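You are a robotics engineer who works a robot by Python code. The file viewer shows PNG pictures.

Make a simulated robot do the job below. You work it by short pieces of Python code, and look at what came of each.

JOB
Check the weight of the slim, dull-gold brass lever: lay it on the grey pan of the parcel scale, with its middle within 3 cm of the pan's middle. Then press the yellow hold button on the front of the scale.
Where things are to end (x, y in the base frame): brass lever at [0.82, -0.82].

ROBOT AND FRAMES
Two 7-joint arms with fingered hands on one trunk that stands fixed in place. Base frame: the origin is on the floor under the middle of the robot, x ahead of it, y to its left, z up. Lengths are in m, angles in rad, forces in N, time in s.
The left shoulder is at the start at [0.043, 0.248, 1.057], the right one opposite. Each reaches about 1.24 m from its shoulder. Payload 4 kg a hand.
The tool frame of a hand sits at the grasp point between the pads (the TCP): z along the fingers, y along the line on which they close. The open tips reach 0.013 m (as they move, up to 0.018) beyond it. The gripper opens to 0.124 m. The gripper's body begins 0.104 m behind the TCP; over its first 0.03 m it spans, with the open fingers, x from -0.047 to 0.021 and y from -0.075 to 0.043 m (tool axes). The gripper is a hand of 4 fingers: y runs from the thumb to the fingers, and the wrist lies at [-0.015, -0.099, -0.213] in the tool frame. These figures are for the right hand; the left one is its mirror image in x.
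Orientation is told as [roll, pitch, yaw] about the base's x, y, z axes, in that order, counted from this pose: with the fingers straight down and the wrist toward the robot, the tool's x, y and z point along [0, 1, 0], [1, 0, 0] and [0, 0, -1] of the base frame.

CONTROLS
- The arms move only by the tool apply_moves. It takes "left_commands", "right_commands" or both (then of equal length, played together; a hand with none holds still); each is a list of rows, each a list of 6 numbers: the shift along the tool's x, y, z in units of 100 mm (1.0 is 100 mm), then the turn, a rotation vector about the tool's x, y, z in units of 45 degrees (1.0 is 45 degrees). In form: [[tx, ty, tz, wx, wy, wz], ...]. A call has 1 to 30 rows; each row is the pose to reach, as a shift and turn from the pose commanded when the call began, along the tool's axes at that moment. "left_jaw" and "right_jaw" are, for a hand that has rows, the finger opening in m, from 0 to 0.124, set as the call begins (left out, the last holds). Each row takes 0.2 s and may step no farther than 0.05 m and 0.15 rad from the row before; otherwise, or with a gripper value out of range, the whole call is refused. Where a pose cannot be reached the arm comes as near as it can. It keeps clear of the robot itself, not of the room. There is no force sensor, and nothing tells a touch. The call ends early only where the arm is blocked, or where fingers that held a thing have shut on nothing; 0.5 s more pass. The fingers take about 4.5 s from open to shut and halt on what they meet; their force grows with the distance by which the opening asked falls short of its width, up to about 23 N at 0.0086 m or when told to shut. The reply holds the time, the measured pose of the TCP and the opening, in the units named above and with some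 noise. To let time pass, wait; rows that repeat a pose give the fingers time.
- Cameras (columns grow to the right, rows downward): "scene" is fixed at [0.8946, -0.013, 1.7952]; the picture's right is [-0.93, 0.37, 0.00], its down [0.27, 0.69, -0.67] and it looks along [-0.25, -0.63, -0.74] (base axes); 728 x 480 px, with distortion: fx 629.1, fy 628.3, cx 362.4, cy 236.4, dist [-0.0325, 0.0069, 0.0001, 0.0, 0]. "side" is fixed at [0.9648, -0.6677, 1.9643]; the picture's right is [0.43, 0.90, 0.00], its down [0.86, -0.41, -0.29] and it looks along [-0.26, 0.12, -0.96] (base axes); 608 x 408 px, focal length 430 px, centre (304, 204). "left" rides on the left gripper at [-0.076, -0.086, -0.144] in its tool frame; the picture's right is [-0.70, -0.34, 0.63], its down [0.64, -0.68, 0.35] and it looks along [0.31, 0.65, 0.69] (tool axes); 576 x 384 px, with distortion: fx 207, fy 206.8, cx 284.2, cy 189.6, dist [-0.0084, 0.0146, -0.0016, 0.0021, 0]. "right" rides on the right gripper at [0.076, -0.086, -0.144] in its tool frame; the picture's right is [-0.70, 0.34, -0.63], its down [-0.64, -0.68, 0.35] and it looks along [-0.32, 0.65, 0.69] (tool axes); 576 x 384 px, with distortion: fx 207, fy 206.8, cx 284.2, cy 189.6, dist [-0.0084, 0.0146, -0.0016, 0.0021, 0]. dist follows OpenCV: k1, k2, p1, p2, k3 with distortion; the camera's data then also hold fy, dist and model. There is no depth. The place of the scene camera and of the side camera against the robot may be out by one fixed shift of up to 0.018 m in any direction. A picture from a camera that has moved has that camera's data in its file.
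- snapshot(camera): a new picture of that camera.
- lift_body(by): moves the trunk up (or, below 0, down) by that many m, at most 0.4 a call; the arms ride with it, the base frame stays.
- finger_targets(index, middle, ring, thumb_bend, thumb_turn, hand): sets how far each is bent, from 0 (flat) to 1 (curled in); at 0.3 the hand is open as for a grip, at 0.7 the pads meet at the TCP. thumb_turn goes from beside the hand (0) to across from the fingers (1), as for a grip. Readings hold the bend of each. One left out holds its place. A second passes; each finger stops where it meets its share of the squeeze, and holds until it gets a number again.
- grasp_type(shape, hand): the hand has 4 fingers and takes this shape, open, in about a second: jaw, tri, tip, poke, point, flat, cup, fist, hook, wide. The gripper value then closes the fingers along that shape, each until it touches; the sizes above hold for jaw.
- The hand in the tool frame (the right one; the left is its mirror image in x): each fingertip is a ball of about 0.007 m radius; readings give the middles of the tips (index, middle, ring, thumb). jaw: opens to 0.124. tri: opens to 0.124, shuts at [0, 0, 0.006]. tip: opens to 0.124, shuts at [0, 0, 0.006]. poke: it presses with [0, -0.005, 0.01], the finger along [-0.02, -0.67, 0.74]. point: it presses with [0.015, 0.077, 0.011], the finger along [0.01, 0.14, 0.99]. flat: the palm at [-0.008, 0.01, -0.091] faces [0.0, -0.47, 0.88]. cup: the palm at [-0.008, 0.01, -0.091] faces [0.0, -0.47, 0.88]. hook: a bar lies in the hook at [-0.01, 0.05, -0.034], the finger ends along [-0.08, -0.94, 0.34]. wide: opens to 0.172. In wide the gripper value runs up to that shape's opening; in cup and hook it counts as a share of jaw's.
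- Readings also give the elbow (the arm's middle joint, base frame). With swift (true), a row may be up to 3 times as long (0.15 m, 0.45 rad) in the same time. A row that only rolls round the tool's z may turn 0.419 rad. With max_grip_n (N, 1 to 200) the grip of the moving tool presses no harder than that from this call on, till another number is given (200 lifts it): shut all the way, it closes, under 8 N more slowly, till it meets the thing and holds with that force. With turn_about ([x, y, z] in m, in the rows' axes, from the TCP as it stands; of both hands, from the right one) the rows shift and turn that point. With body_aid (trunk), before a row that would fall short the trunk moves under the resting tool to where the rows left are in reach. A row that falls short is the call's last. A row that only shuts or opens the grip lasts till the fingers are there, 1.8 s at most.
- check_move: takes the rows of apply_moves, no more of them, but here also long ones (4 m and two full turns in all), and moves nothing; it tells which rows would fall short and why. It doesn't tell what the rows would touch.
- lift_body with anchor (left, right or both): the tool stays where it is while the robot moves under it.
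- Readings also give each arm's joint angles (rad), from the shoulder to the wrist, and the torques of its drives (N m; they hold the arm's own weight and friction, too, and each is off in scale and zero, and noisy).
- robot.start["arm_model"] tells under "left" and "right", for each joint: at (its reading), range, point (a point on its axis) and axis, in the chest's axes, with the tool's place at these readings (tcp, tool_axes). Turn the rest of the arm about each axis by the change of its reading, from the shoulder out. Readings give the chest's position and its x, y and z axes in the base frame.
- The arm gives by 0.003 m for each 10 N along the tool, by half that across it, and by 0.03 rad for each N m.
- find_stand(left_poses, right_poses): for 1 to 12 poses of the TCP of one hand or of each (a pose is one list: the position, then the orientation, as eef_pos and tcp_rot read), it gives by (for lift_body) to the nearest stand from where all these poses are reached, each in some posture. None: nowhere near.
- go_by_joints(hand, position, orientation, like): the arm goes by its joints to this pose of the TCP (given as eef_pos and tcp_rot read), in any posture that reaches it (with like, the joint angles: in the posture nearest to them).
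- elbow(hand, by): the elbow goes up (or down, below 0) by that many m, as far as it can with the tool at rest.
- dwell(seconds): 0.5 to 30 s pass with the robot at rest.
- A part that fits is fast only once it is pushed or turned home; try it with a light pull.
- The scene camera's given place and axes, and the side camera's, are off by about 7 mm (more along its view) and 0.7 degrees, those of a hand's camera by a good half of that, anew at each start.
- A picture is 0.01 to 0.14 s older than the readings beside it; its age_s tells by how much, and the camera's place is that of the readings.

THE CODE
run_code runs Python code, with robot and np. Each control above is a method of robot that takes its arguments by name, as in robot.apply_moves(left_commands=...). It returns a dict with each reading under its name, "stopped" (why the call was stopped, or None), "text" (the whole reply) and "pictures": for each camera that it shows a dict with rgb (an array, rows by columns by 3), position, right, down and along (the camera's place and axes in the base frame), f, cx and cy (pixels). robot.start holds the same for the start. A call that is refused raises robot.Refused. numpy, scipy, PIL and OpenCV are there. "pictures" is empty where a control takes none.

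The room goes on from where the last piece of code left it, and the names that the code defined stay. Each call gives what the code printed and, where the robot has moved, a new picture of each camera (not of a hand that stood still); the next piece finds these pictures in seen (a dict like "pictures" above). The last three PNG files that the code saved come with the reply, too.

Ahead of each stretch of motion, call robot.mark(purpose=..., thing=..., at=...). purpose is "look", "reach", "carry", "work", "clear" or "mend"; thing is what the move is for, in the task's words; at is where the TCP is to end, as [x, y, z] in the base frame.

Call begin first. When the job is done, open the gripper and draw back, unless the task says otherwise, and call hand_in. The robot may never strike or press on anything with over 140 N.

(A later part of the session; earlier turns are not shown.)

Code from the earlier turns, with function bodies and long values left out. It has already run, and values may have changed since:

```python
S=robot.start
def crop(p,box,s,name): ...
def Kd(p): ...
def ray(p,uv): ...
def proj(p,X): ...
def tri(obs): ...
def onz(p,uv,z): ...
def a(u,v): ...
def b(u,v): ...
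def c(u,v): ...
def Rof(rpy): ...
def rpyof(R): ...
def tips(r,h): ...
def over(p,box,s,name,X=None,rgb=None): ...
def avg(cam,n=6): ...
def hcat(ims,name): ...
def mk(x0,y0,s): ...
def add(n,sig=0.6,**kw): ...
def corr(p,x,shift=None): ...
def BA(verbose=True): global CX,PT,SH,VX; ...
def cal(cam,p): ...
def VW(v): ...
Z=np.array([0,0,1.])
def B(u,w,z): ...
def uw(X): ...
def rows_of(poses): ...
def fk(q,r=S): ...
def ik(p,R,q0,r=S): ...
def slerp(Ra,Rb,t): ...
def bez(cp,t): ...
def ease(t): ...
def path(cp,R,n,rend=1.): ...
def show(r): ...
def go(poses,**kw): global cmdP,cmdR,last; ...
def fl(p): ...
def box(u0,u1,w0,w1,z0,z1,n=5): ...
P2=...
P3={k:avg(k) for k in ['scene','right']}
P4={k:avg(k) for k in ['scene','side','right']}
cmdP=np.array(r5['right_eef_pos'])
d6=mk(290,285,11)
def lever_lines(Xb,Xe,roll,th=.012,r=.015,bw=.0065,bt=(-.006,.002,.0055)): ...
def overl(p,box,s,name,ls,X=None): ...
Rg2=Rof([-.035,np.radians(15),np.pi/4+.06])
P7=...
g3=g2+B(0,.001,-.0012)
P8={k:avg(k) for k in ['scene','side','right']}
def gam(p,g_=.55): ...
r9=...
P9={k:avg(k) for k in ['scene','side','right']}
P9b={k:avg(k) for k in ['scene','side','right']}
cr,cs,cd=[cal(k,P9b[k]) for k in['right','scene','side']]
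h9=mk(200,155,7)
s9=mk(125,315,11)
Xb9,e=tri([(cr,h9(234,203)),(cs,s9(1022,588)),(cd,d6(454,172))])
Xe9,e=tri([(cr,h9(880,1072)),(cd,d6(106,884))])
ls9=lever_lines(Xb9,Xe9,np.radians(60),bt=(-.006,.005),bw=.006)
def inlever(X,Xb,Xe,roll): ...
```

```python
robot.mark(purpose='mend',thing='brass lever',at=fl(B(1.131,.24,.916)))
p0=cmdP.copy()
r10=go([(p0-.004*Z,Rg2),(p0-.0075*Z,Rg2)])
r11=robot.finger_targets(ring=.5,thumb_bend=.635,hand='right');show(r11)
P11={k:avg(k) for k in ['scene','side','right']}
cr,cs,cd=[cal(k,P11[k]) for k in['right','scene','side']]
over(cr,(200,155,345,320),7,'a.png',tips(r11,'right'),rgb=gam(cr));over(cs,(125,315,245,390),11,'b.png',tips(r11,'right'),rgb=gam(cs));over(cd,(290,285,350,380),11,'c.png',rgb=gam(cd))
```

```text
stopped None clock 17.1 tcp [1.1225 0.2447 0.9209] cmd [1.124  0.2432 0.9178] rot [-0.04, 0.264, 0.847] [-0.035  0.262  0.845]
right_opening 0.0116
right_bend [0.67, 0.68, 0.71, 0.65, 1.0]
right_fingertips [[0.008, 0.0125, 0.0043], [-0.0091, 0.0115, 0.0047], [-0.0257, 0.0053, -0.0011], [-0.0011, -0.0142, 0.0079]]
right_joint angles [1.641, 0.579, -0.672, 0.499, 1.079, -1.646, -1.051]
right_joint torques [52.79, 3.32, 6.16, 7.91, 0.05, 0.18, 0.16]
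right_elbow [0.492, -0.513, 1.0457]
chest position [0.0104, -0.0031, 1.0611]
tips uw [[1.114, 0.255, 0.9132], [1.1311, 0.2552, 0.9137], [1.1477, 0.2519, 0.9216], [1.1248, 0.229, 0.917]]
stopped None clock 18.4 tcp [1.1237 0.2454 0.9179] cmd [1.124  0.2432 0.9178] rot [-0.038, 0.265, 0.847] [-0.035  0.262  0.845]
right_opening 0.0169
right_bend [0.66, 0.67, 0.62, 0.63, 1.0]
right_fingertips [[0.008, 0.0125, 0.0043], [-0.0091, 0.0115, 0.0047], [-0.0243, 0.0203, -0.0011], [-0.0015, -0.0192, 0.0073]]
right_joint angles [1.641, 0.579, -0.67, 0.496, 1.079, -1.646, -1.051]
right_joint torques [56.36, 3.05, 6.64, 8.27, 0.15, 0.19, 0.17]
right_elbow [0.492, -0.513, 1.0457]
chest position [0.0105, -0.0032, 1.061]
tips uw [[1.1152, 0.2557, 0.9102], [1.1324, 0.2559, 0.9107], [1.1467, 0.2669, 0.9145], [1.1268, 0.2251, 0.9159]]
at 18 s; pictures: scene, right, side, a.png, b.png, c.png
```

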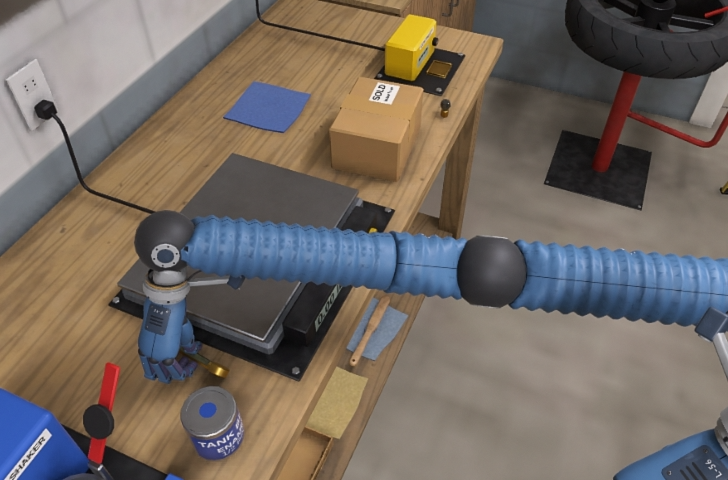

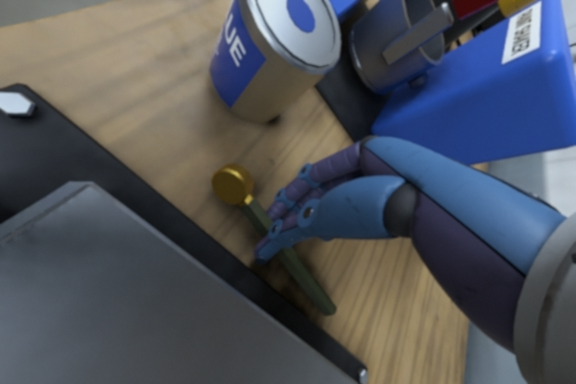

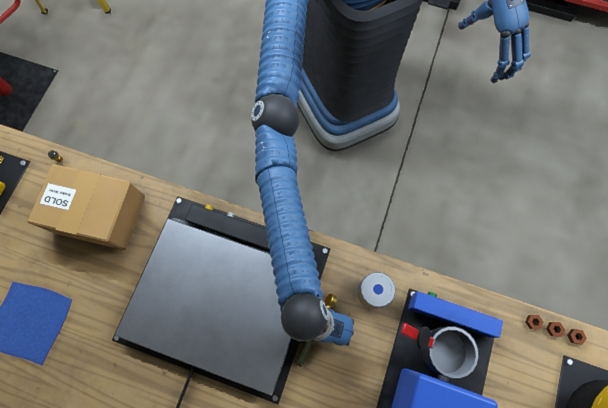

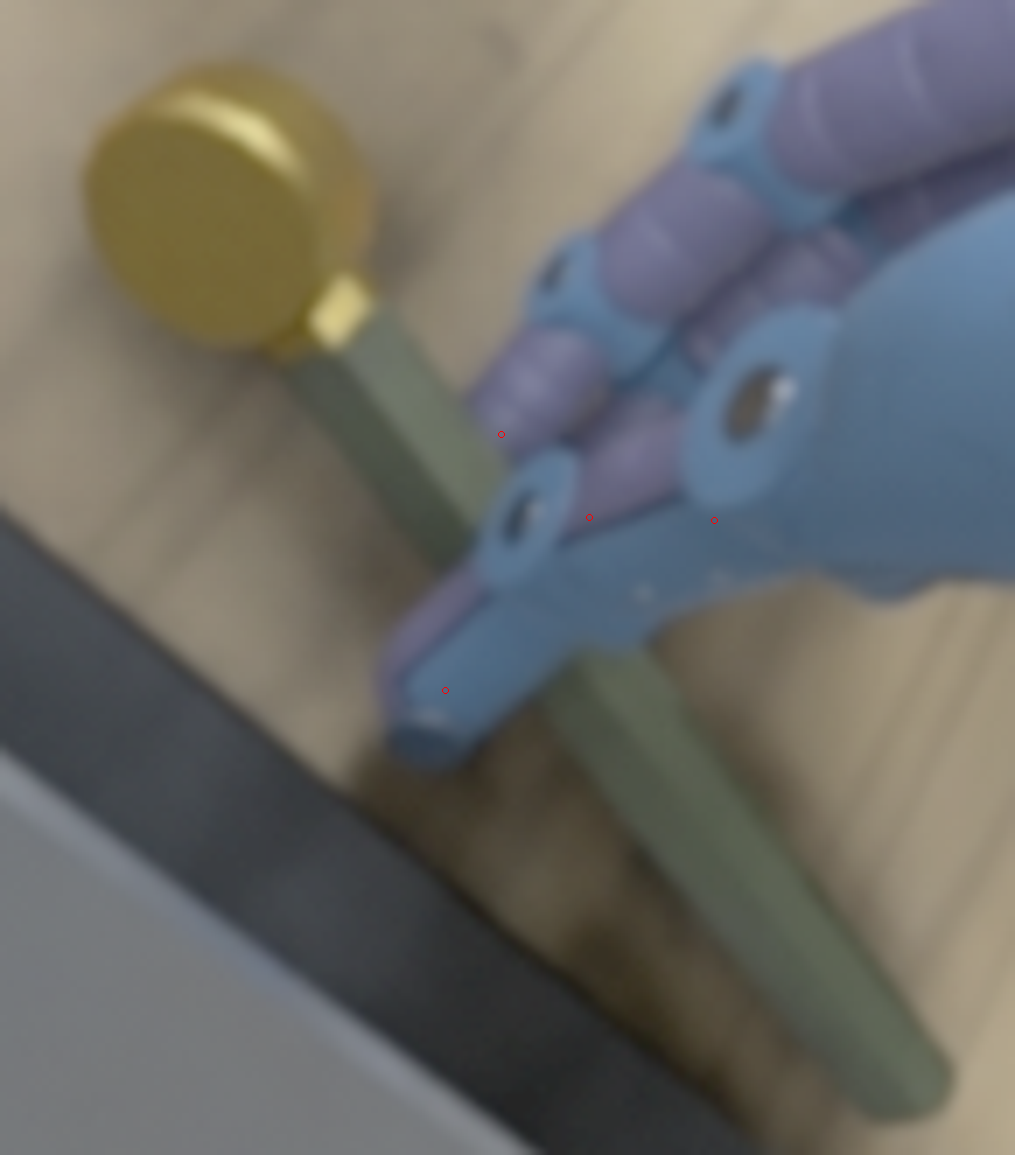

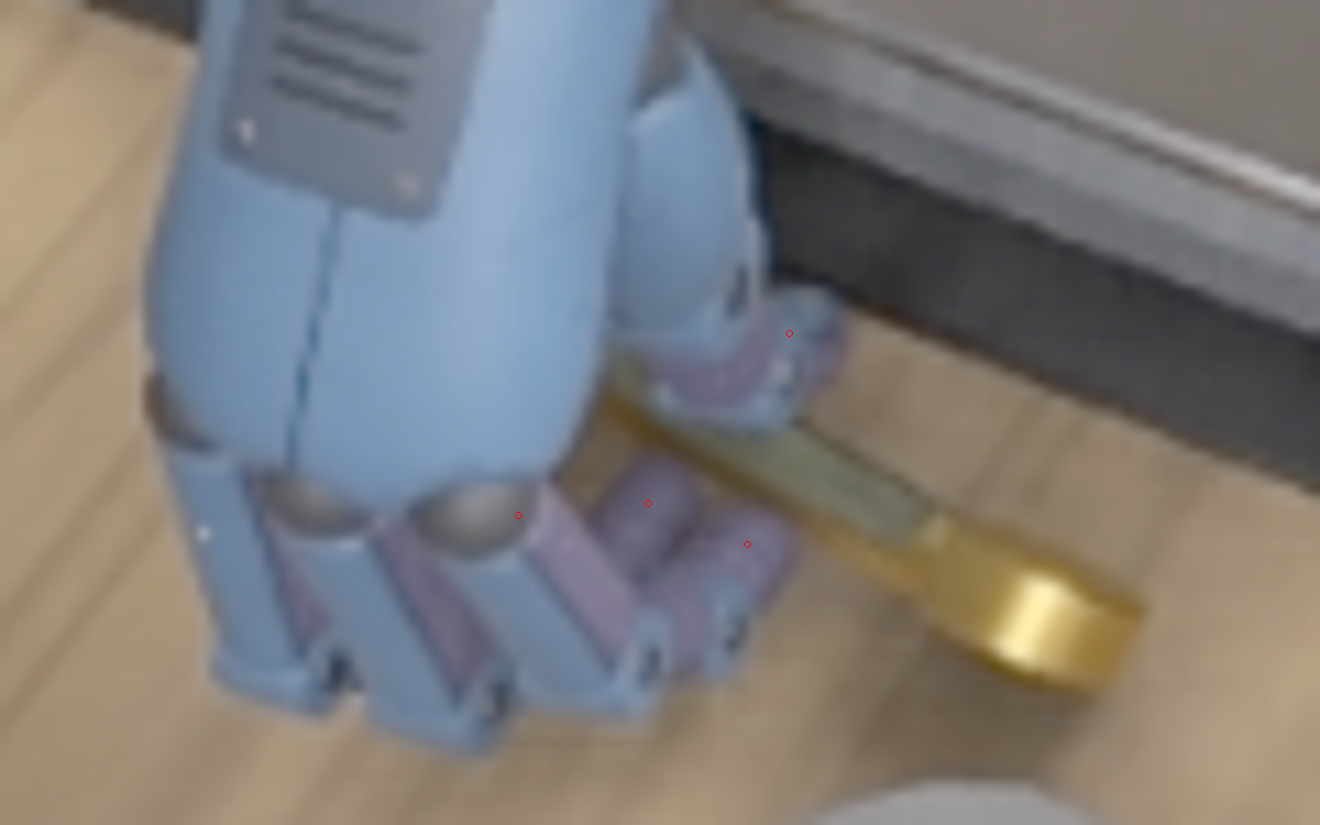

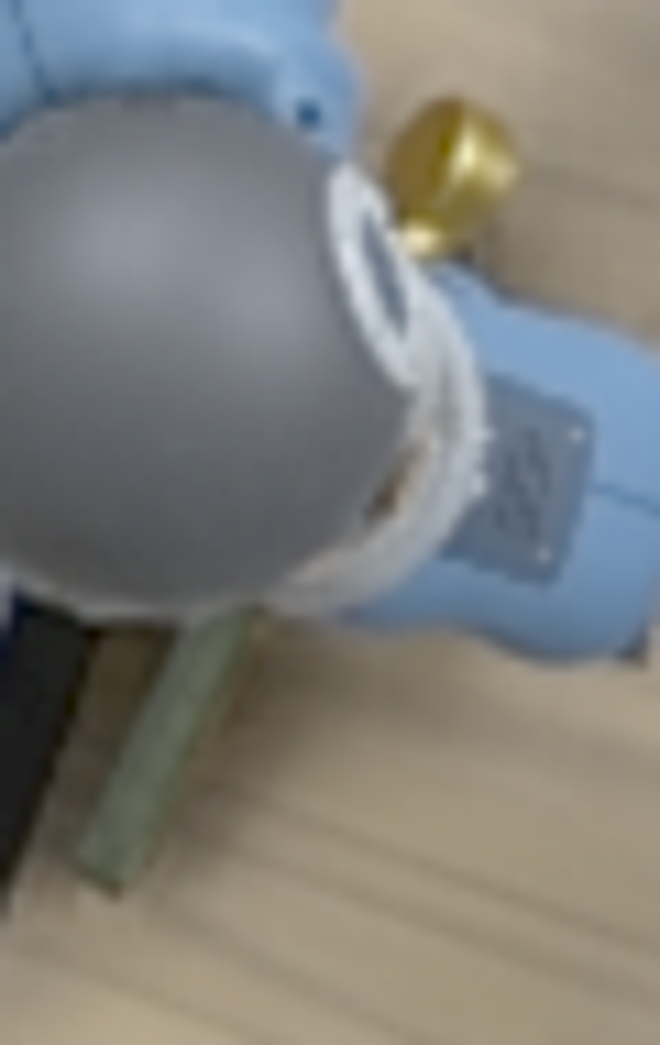

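```python
Xb11,e=tri([(cr,h9(230,205)),(cs,s9(1029,614)),(cd,d6(453,174))]);print('boss',uw(Xb11),e)
Xe11,e=tri([(cr,h9(915,1096)),(cd,d6(102,884))]);print('end',uw(Xe11),e,np.linalg.norm(Xe11-Xb11))
print(inlever(tips(r11,'right'),Xb11,Xe11,np.radians(61)))
# averaged TCP from the hand camera's reported place
def tcp_from(p):
    A=np.stack([p['right'],p['down'],p['along']],1)
    return p['position'],A
c0,A0=tcp_from(S['pictures']['right']);Rt0=Rof(S['right_tcp_rot']);off=A0.T@(np.array(S['right_eef_pos'])-c0)
for n,p in [(2,P2),(3,P3),(4,P4),(7,P7),(8,P8),(9,P9),(11,P11)]:
    c_,A=tcp_from(p['right']);print(n,uw(c_+A@off))
for i in range(4):
    c_,A=tcp_from(robot.snapshot(camera='right')['pictures']['right']);print(uw(c_+A@off))
ls11=lever_lines(Xb11,Xe11,np.radians(61),bt=(-.006,.005),bw=.006)
overl(cr,(200,155,345,320),7,'a.png',ls11,np.vstack([tips(r11,'right'),PT['knot4']]));overl(cs,(165,325,245,385),16,'b.png',ls11,tips(r11,'right'))
```

```text
boss [1.0682 0.251  0.915 ] [0.0009, 0.0004, 0.001]
end [1.2292 0.2277 0.9111] [0.0004, 0.0004] 0.16274315929227234
[[ 0.046   0.0023 -0.0117]
 [ 0.0629  0.0043 -0.0136]
 [ 0.0754  0.0143 -0.023 ]
 [ 0.0616 -0.0063  0.0163]]
2 [1.1266 0.2439 0.9173]
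3 [1.1283 0.2453 0.9146]
4 [1.1265 0.2447 0.9273]
7 [1.1248 0.231  0.9191]
8 [1.125  0.2314 0.9167]
9 [1.1223 0.2436 0.9246]
11 [1.1232 0.2427 0.9182]
[1.1232 0.2427 0.9182]
[1.1232 0.2427 0.9182]
[1.1232 0.2427 0.9182]
[1.1232 0.2427 0.9182]
at 18 s; pictures: a.png, b.png
```

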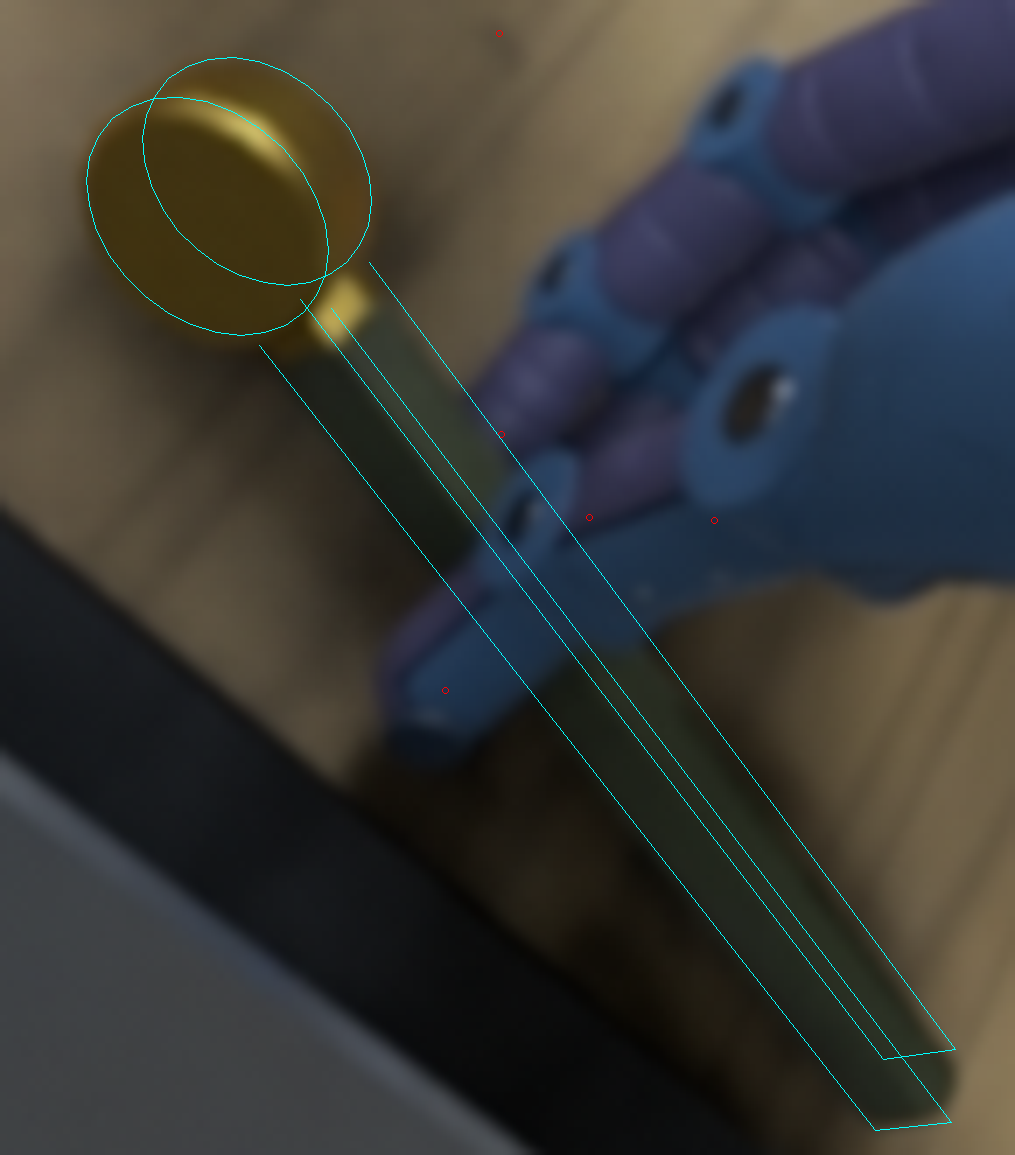

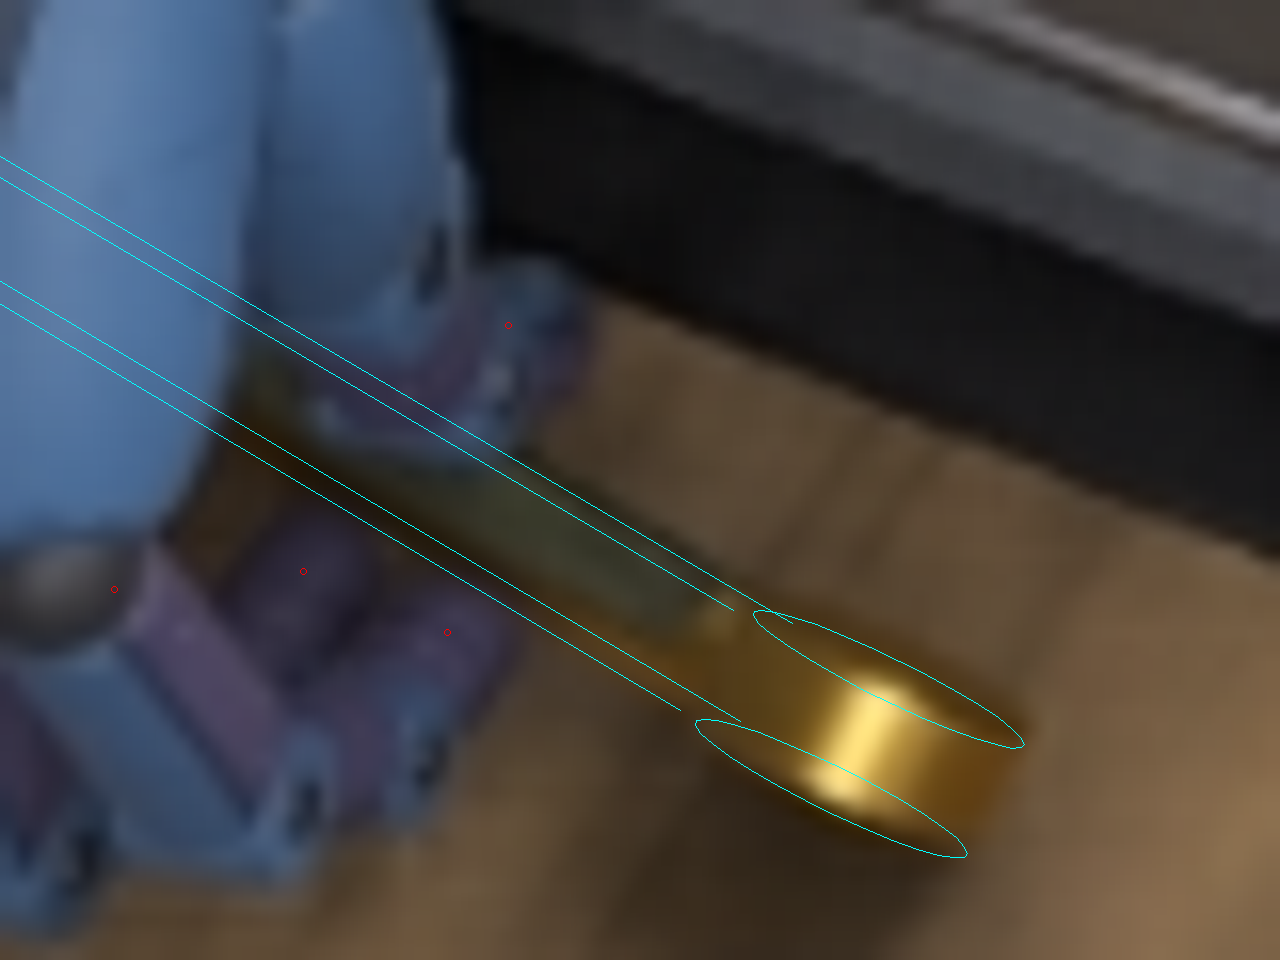

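```python
Rg3=Rof([-.012,np.radians(13),np.radians(45-6)])
g4=B(1.1295,.241,.914)
ps=path([g4],Rg3,4)
ck=robot.check_move(right_commands=rows_of(ps+[(B(1.125,.24,.985),Rg3),(B(1.146,0,.985),Rg3),(B(1.146,0,.966),Rg3)]))['text'];print(ck)
if ck.startswith('every'):
    robot.mark(purpose='mend',thing='brass lever',at=fl(g4))
    r12=go(ps)
    P12={k:avg(k) for k in ['scene','side','right']}
    cr,cs,cd=[cal(k,P12[k]) for k in['right','scene','side']]
    over(cr,(185,155,365,320),7,'a.png',tips(r12,'right'),rgb=gam(cr));over(cs,(125,315,245,390),11,'b.png',tips(r12,'right'),rgb=gam(cs));over(cd,(290,285,350,380),11,'c.png',rgb=gam(cd))
```

```text
every row is in reach
right fingertips at the last pose, as now bent (base frame): [[0.813, -0.796, 0.958], [0.823, -0.81, 0.959], [0.841, -0.815, 0.962], [0.795, -0.823, 0.963]]
stopped None clock 19.7 tcp [1.127  0.2403 0.9152] cmd [1.1295 0.241  0.914 ] rot [-0.008, 0.226, 0.682] [-0.012  0.227  0.681]
right_opening 0.0156
right_bend [0.67, 0.67, 0.51, 0.63, 1.0]
right_fingertips [[0.0073, 0.0114, 0.0058], [-0.0091, 0.0115, 0.0047], [-0.0262, 0.0384, -0.0011], [-0.0008, -0.0185, 0.0068]]
right_joint angles [1.62, 0.595, -0.642, 0.517, 1.07, -1.6, -0.89]
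right_joint torques [53.2, 3.56, 6.32, 7.2, -0.32, 0.69, -0.15]
right_elbow [0.4874, -0.525, 1.0385]
chest position [0.0101, -0.0029, 1.0611]
tips uw [[1.1208, 0.2508, 0.9069], [1.1371, 0.2494, 0.9081], [1.1569, 0.2751, 0.9079], [1.1258, 0.2207, 0.9127]]
at 20 s; pictures: scene, right, side, a.png, b.png, c.png
```

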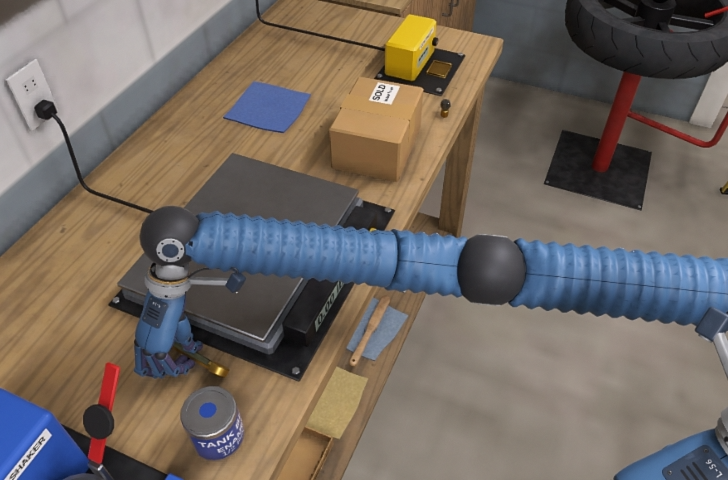

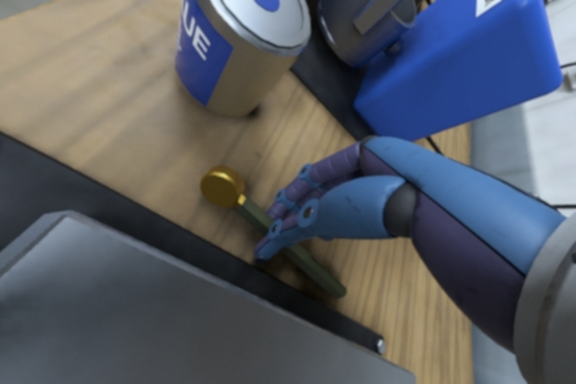

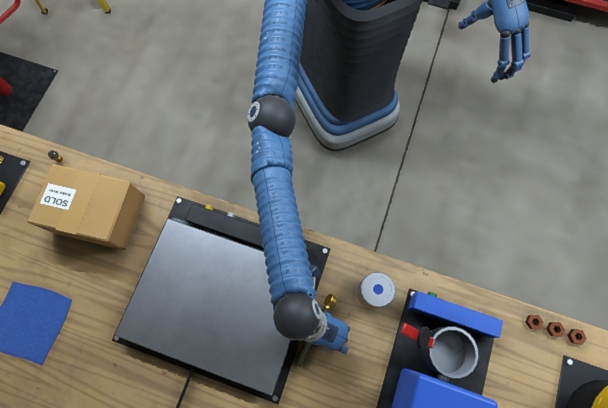

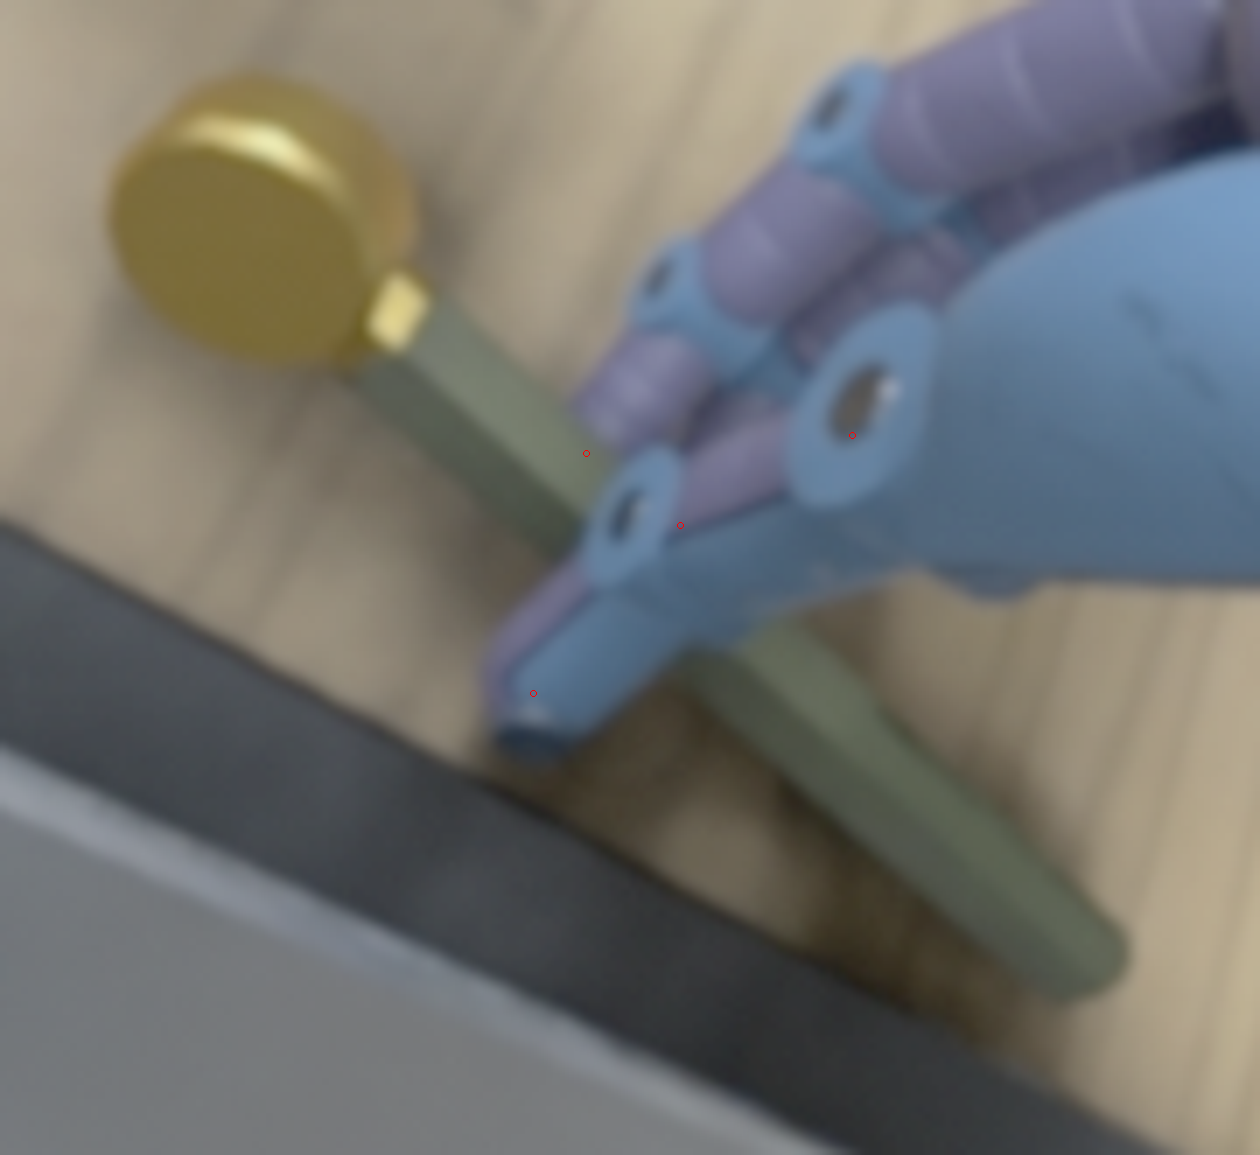

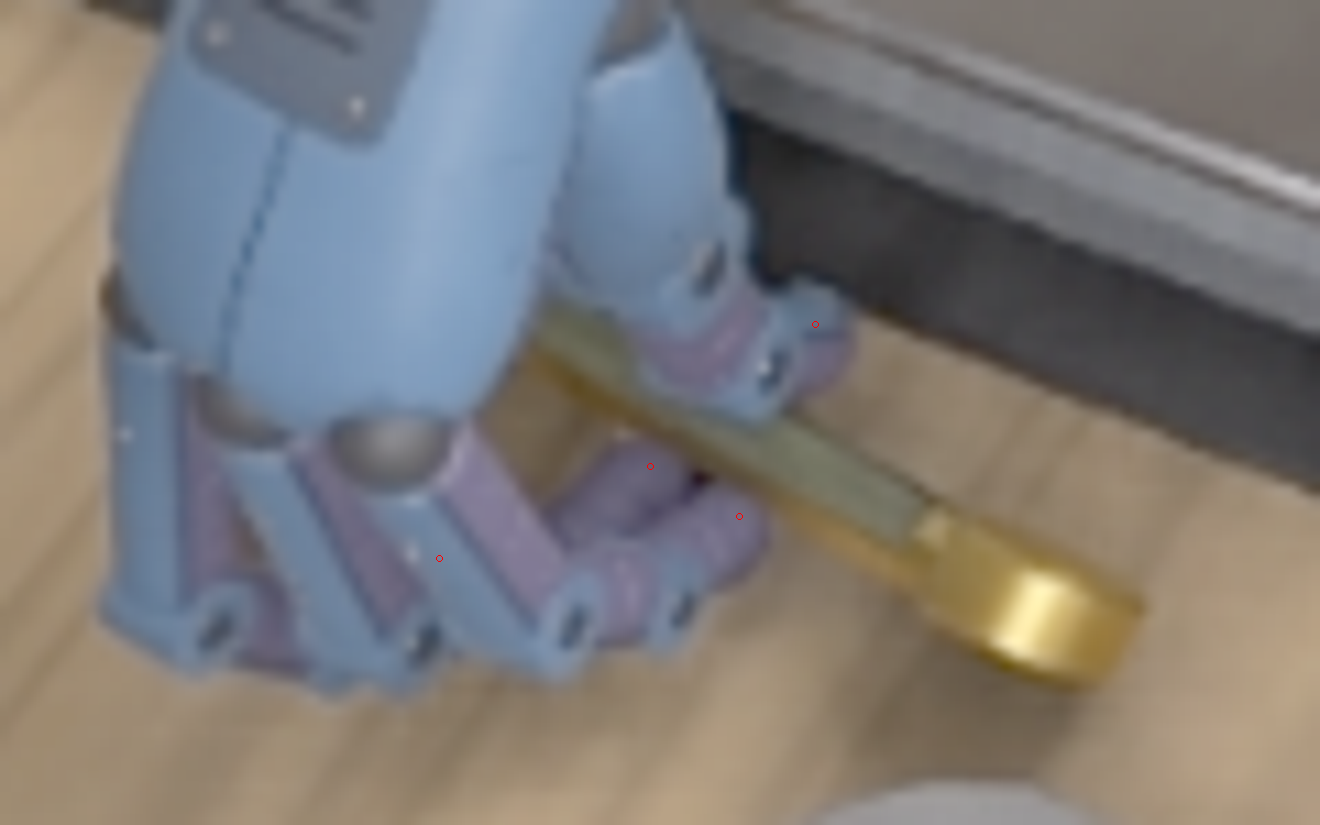

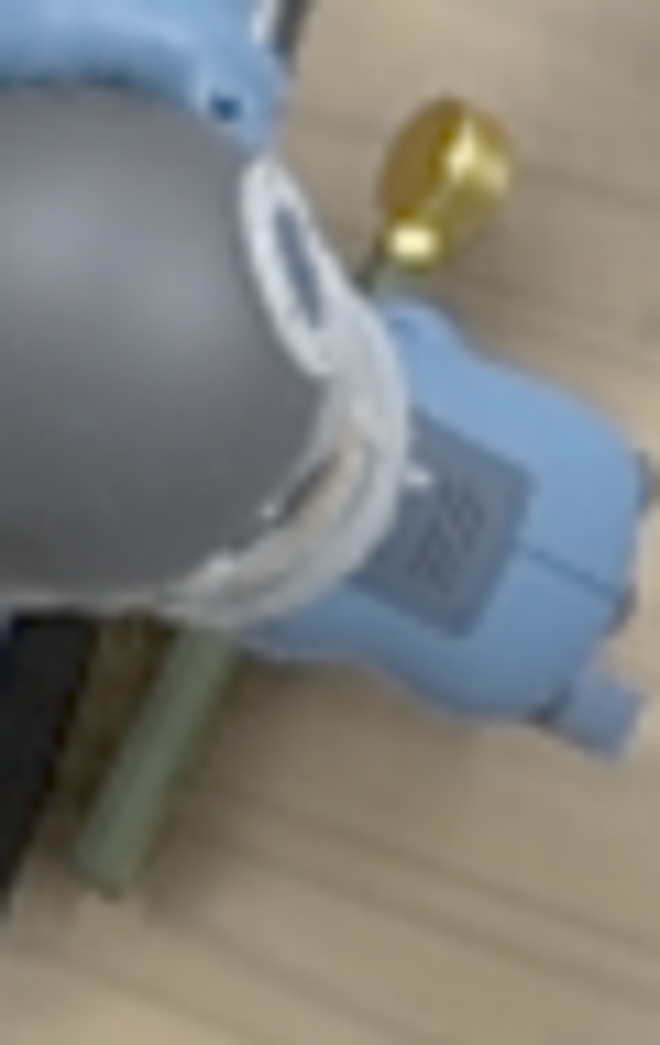

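```python
robot.mark(purpose='mend',thing='brass lever',at=fl(g4))
r13=robot.finger_targets(thumb_bend=.76,ring=.58,hand='right');show(r13)
P13={k:avg(k) for k in ['scene','side','right']}
cr,cs,cd=[cal(k,P13[k]) for k in['right','scene','side']]
over(cr,(185,155,365,320),7,'a.png',tips(r13,'right'),rgb=gam(cr));over(cs,(125,315,245,390),11,'b.png',tips(r13,'right'),rgb=gam(cs));over(cd,(290,285,350,380),11,'c.png',rgb=gam(cd))
```

```text
stopped None clock 20.6 tcp [1.1281 0.2396 0.9169] cmd [1.1295 0.241  0.914 ] rot [-0.01, 0.225, 0.681] [-0.012  0.227  0.681]
right_opening 0.0103
right_bend [0.65, 0.65, 0.51, 0.66, 1.0]
right_fingertips [[0.0079, 0.0146, 0.005], [-0.0085, 0.0144, 0.0057], [-0.0263, 0.0362, 0.0014], [0.0013, -0.01, 0.0065]]
right_joint angles [1.621, 0.597, -0.642, 0.515, 1.07, -1.599, -0.892]
right_joint torques [50.62, 0.51, 5.31, 7.7, 0.34, 0.83, 0.07]
right_elbow [0.4858, -0.5227, 1.0392]
chest position [0.0091, -0.003, 1.0615]
tips uw [[1.1217, 0.2534, 0.9087], [1.138, 0.2514, 0.9082], [1.1579, 0.2717, 0.9077], [1.1257, 0.2286, 0.9128]]
at 21 s; pictures: scene, right, side, a.png, b.png, c.png
```

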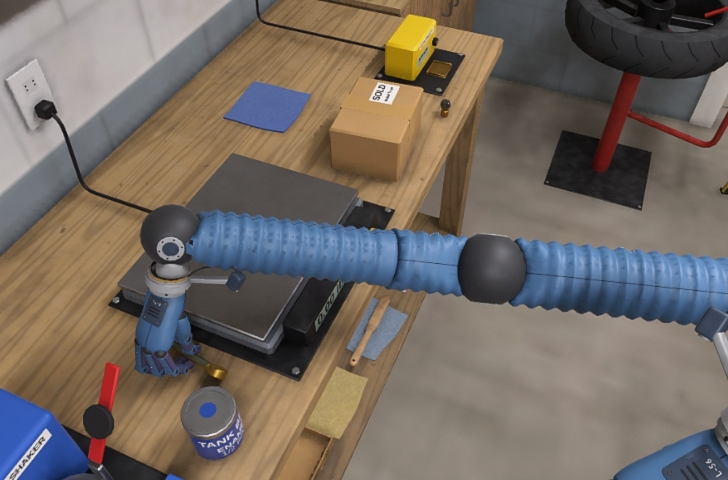

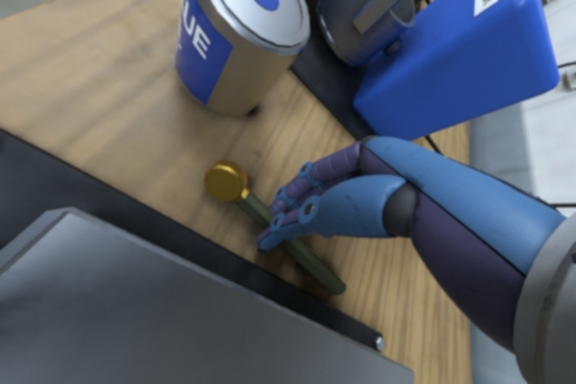

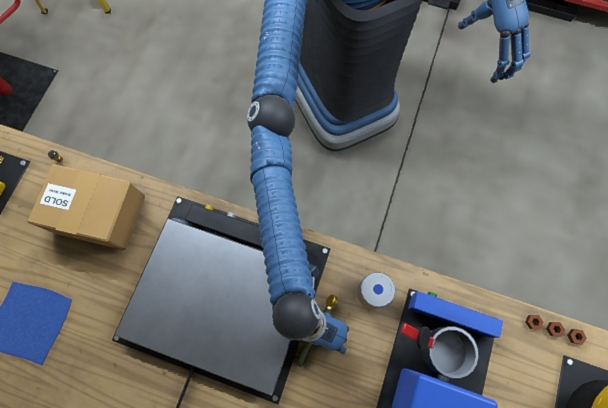

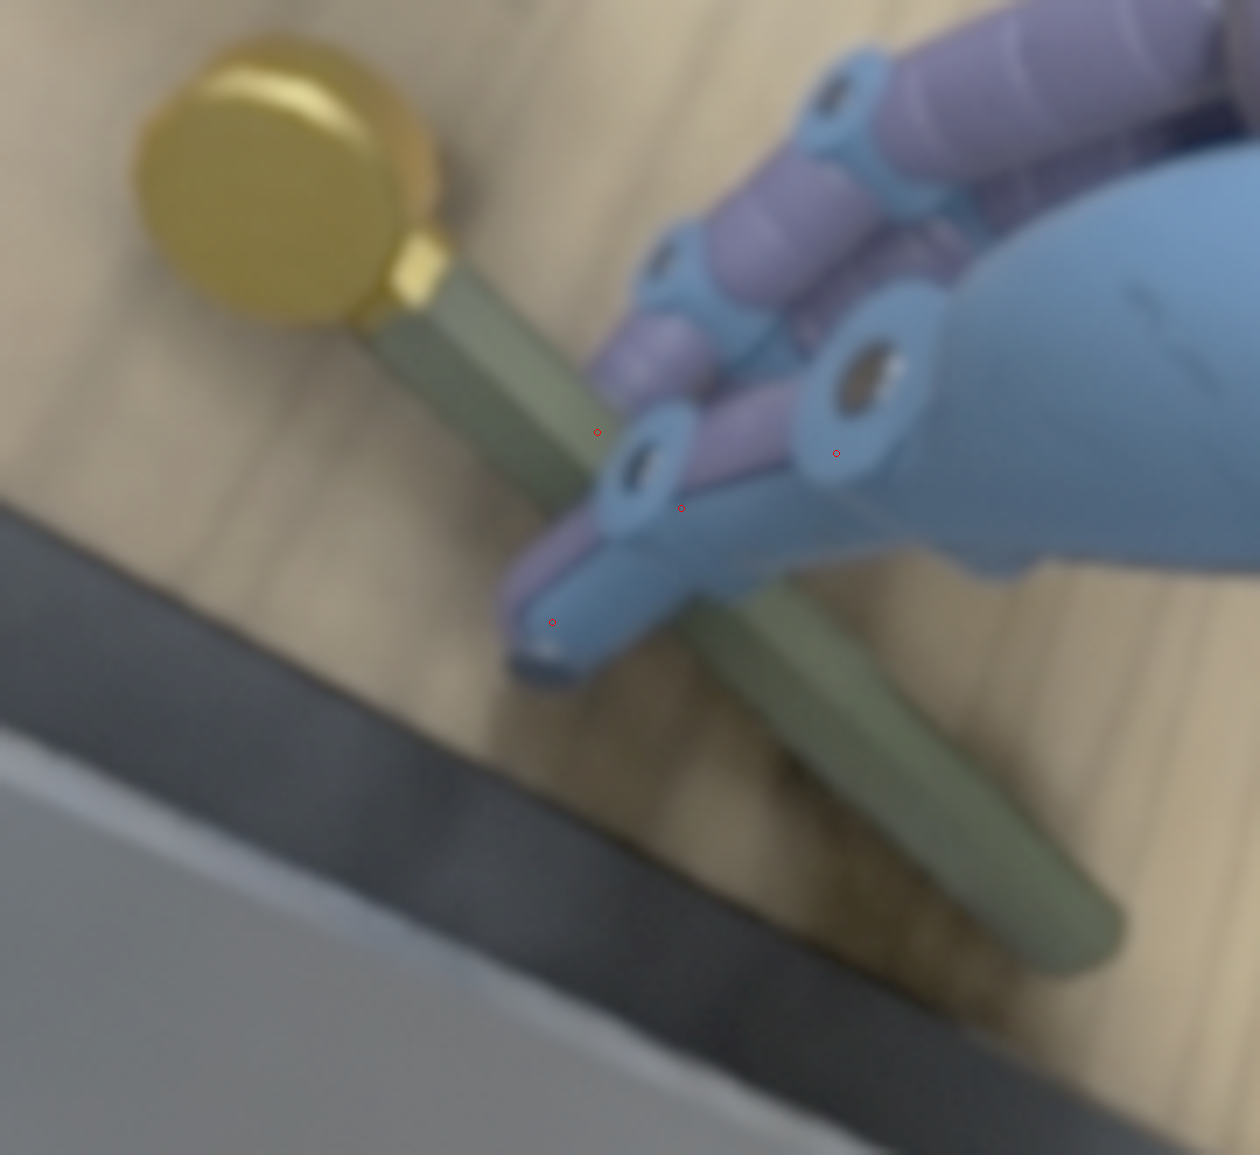

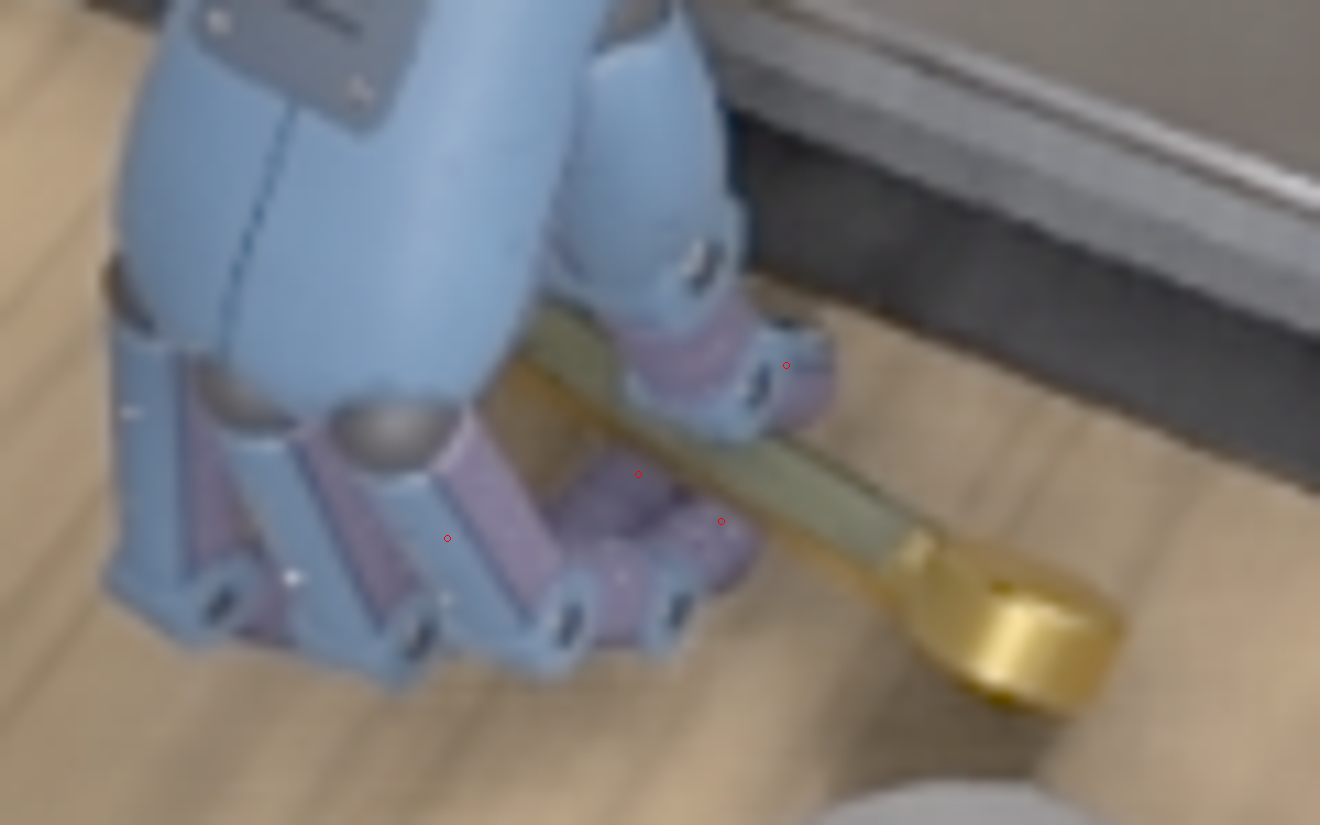

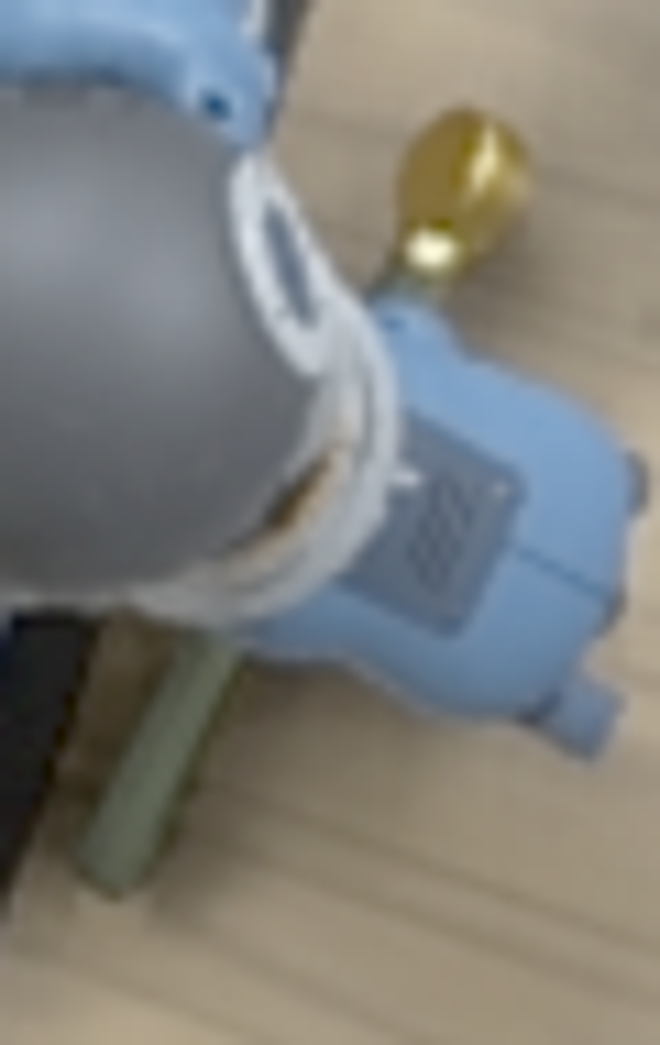

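```python
h13=mk(185,155,7)
Xb13,e=tri([(cr,h13(287,180)),(cs,s9(1012,627)),(cd,d6(466,182))]);print('boss',uw(Xb13),e)
Xe13,e=tri([(cr,h13(1090,948)),(cd,d6(106,884))]);print('end',uw(Xe13),e,np.linalg.norm(Xe13-Xb13))
print(inlever(tips(r13,'right'),Xb13,Xe13,np.radians(53)))
robot.mark(purpose='carry',thing='brass lever',at=fl(B(1.148,-.008,.967)))
r14=go([(g4+B(0,0,dz),Rg3) for dz in [.003,.008,.013,.017]])
P14={k:avg(k) for k in ['scene','side','right']}
cr,cs,cd=[cal(k,P14[k]) for k in['right','scene','side']]
over(cr,(185,155,365,320),7,'a.png',tips(r14,'right'),rgb=gam(cr));over(cs,(125,315,245,390),11,'b.png',tips(r14,'right'),rgb=gam(cs));over(cd,(290,285,350,380),11,'c.png',rgb=gam(cd))
```

```text
boss [1.0689 0.2547 0.917 ] [0.0007, 0.0002, 0.0006]
end [1.2288 0.2287 0.9126] [0.0002, 0.0002] 0.16209240946080414
[[ 0.0525 -0.0011 -0.0099]
 [ 0.0689 -0.0008 -0.0104]
 [ 0.0854  0.0131 -0.029 ]
 [ 0.0604 -0.0121  0.0117]]
stopped None clock 21.8 tcp [1.1285 0.2413 0.931 ] cmd [1.1295 0.241  0.931 ] rot [-0.007, 0.23, 0.685] [-0.012  0.227  0.681]
right_opening 0.0103
right_bend [0.63, 0.63, 0.51, 0.73, 1.0]
right_fingertips [[0.0087, 0.0166, 0.0064], [-0.0078, 0.0159, 0.0065], [-0.0278, 0.0363, 0.001], [0.0021, -0.0077, 0.0069]]
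right_joint angles [1.649, 0.586, -0.646, 0.492, 1.061, -1.613, -0.897]
right_joint torques [59.19, 1.94, 6.6, 8.78, 0.22, 0.52, 0.03]
right_elbow [0.4909, -0.516, 1.0517]
chest position [0.0104, -0.0044, 1.0611]
tips uw [[1.1214, 0.2567, 0.9209], [1.1378, 0.2544, 0.9211], [1.1597, 0.2735, 0.9219], [1.1256, 0.2324, 0.926]]
at 22 s; pictures: scene, right, side, a.png, b.png, c.png
```

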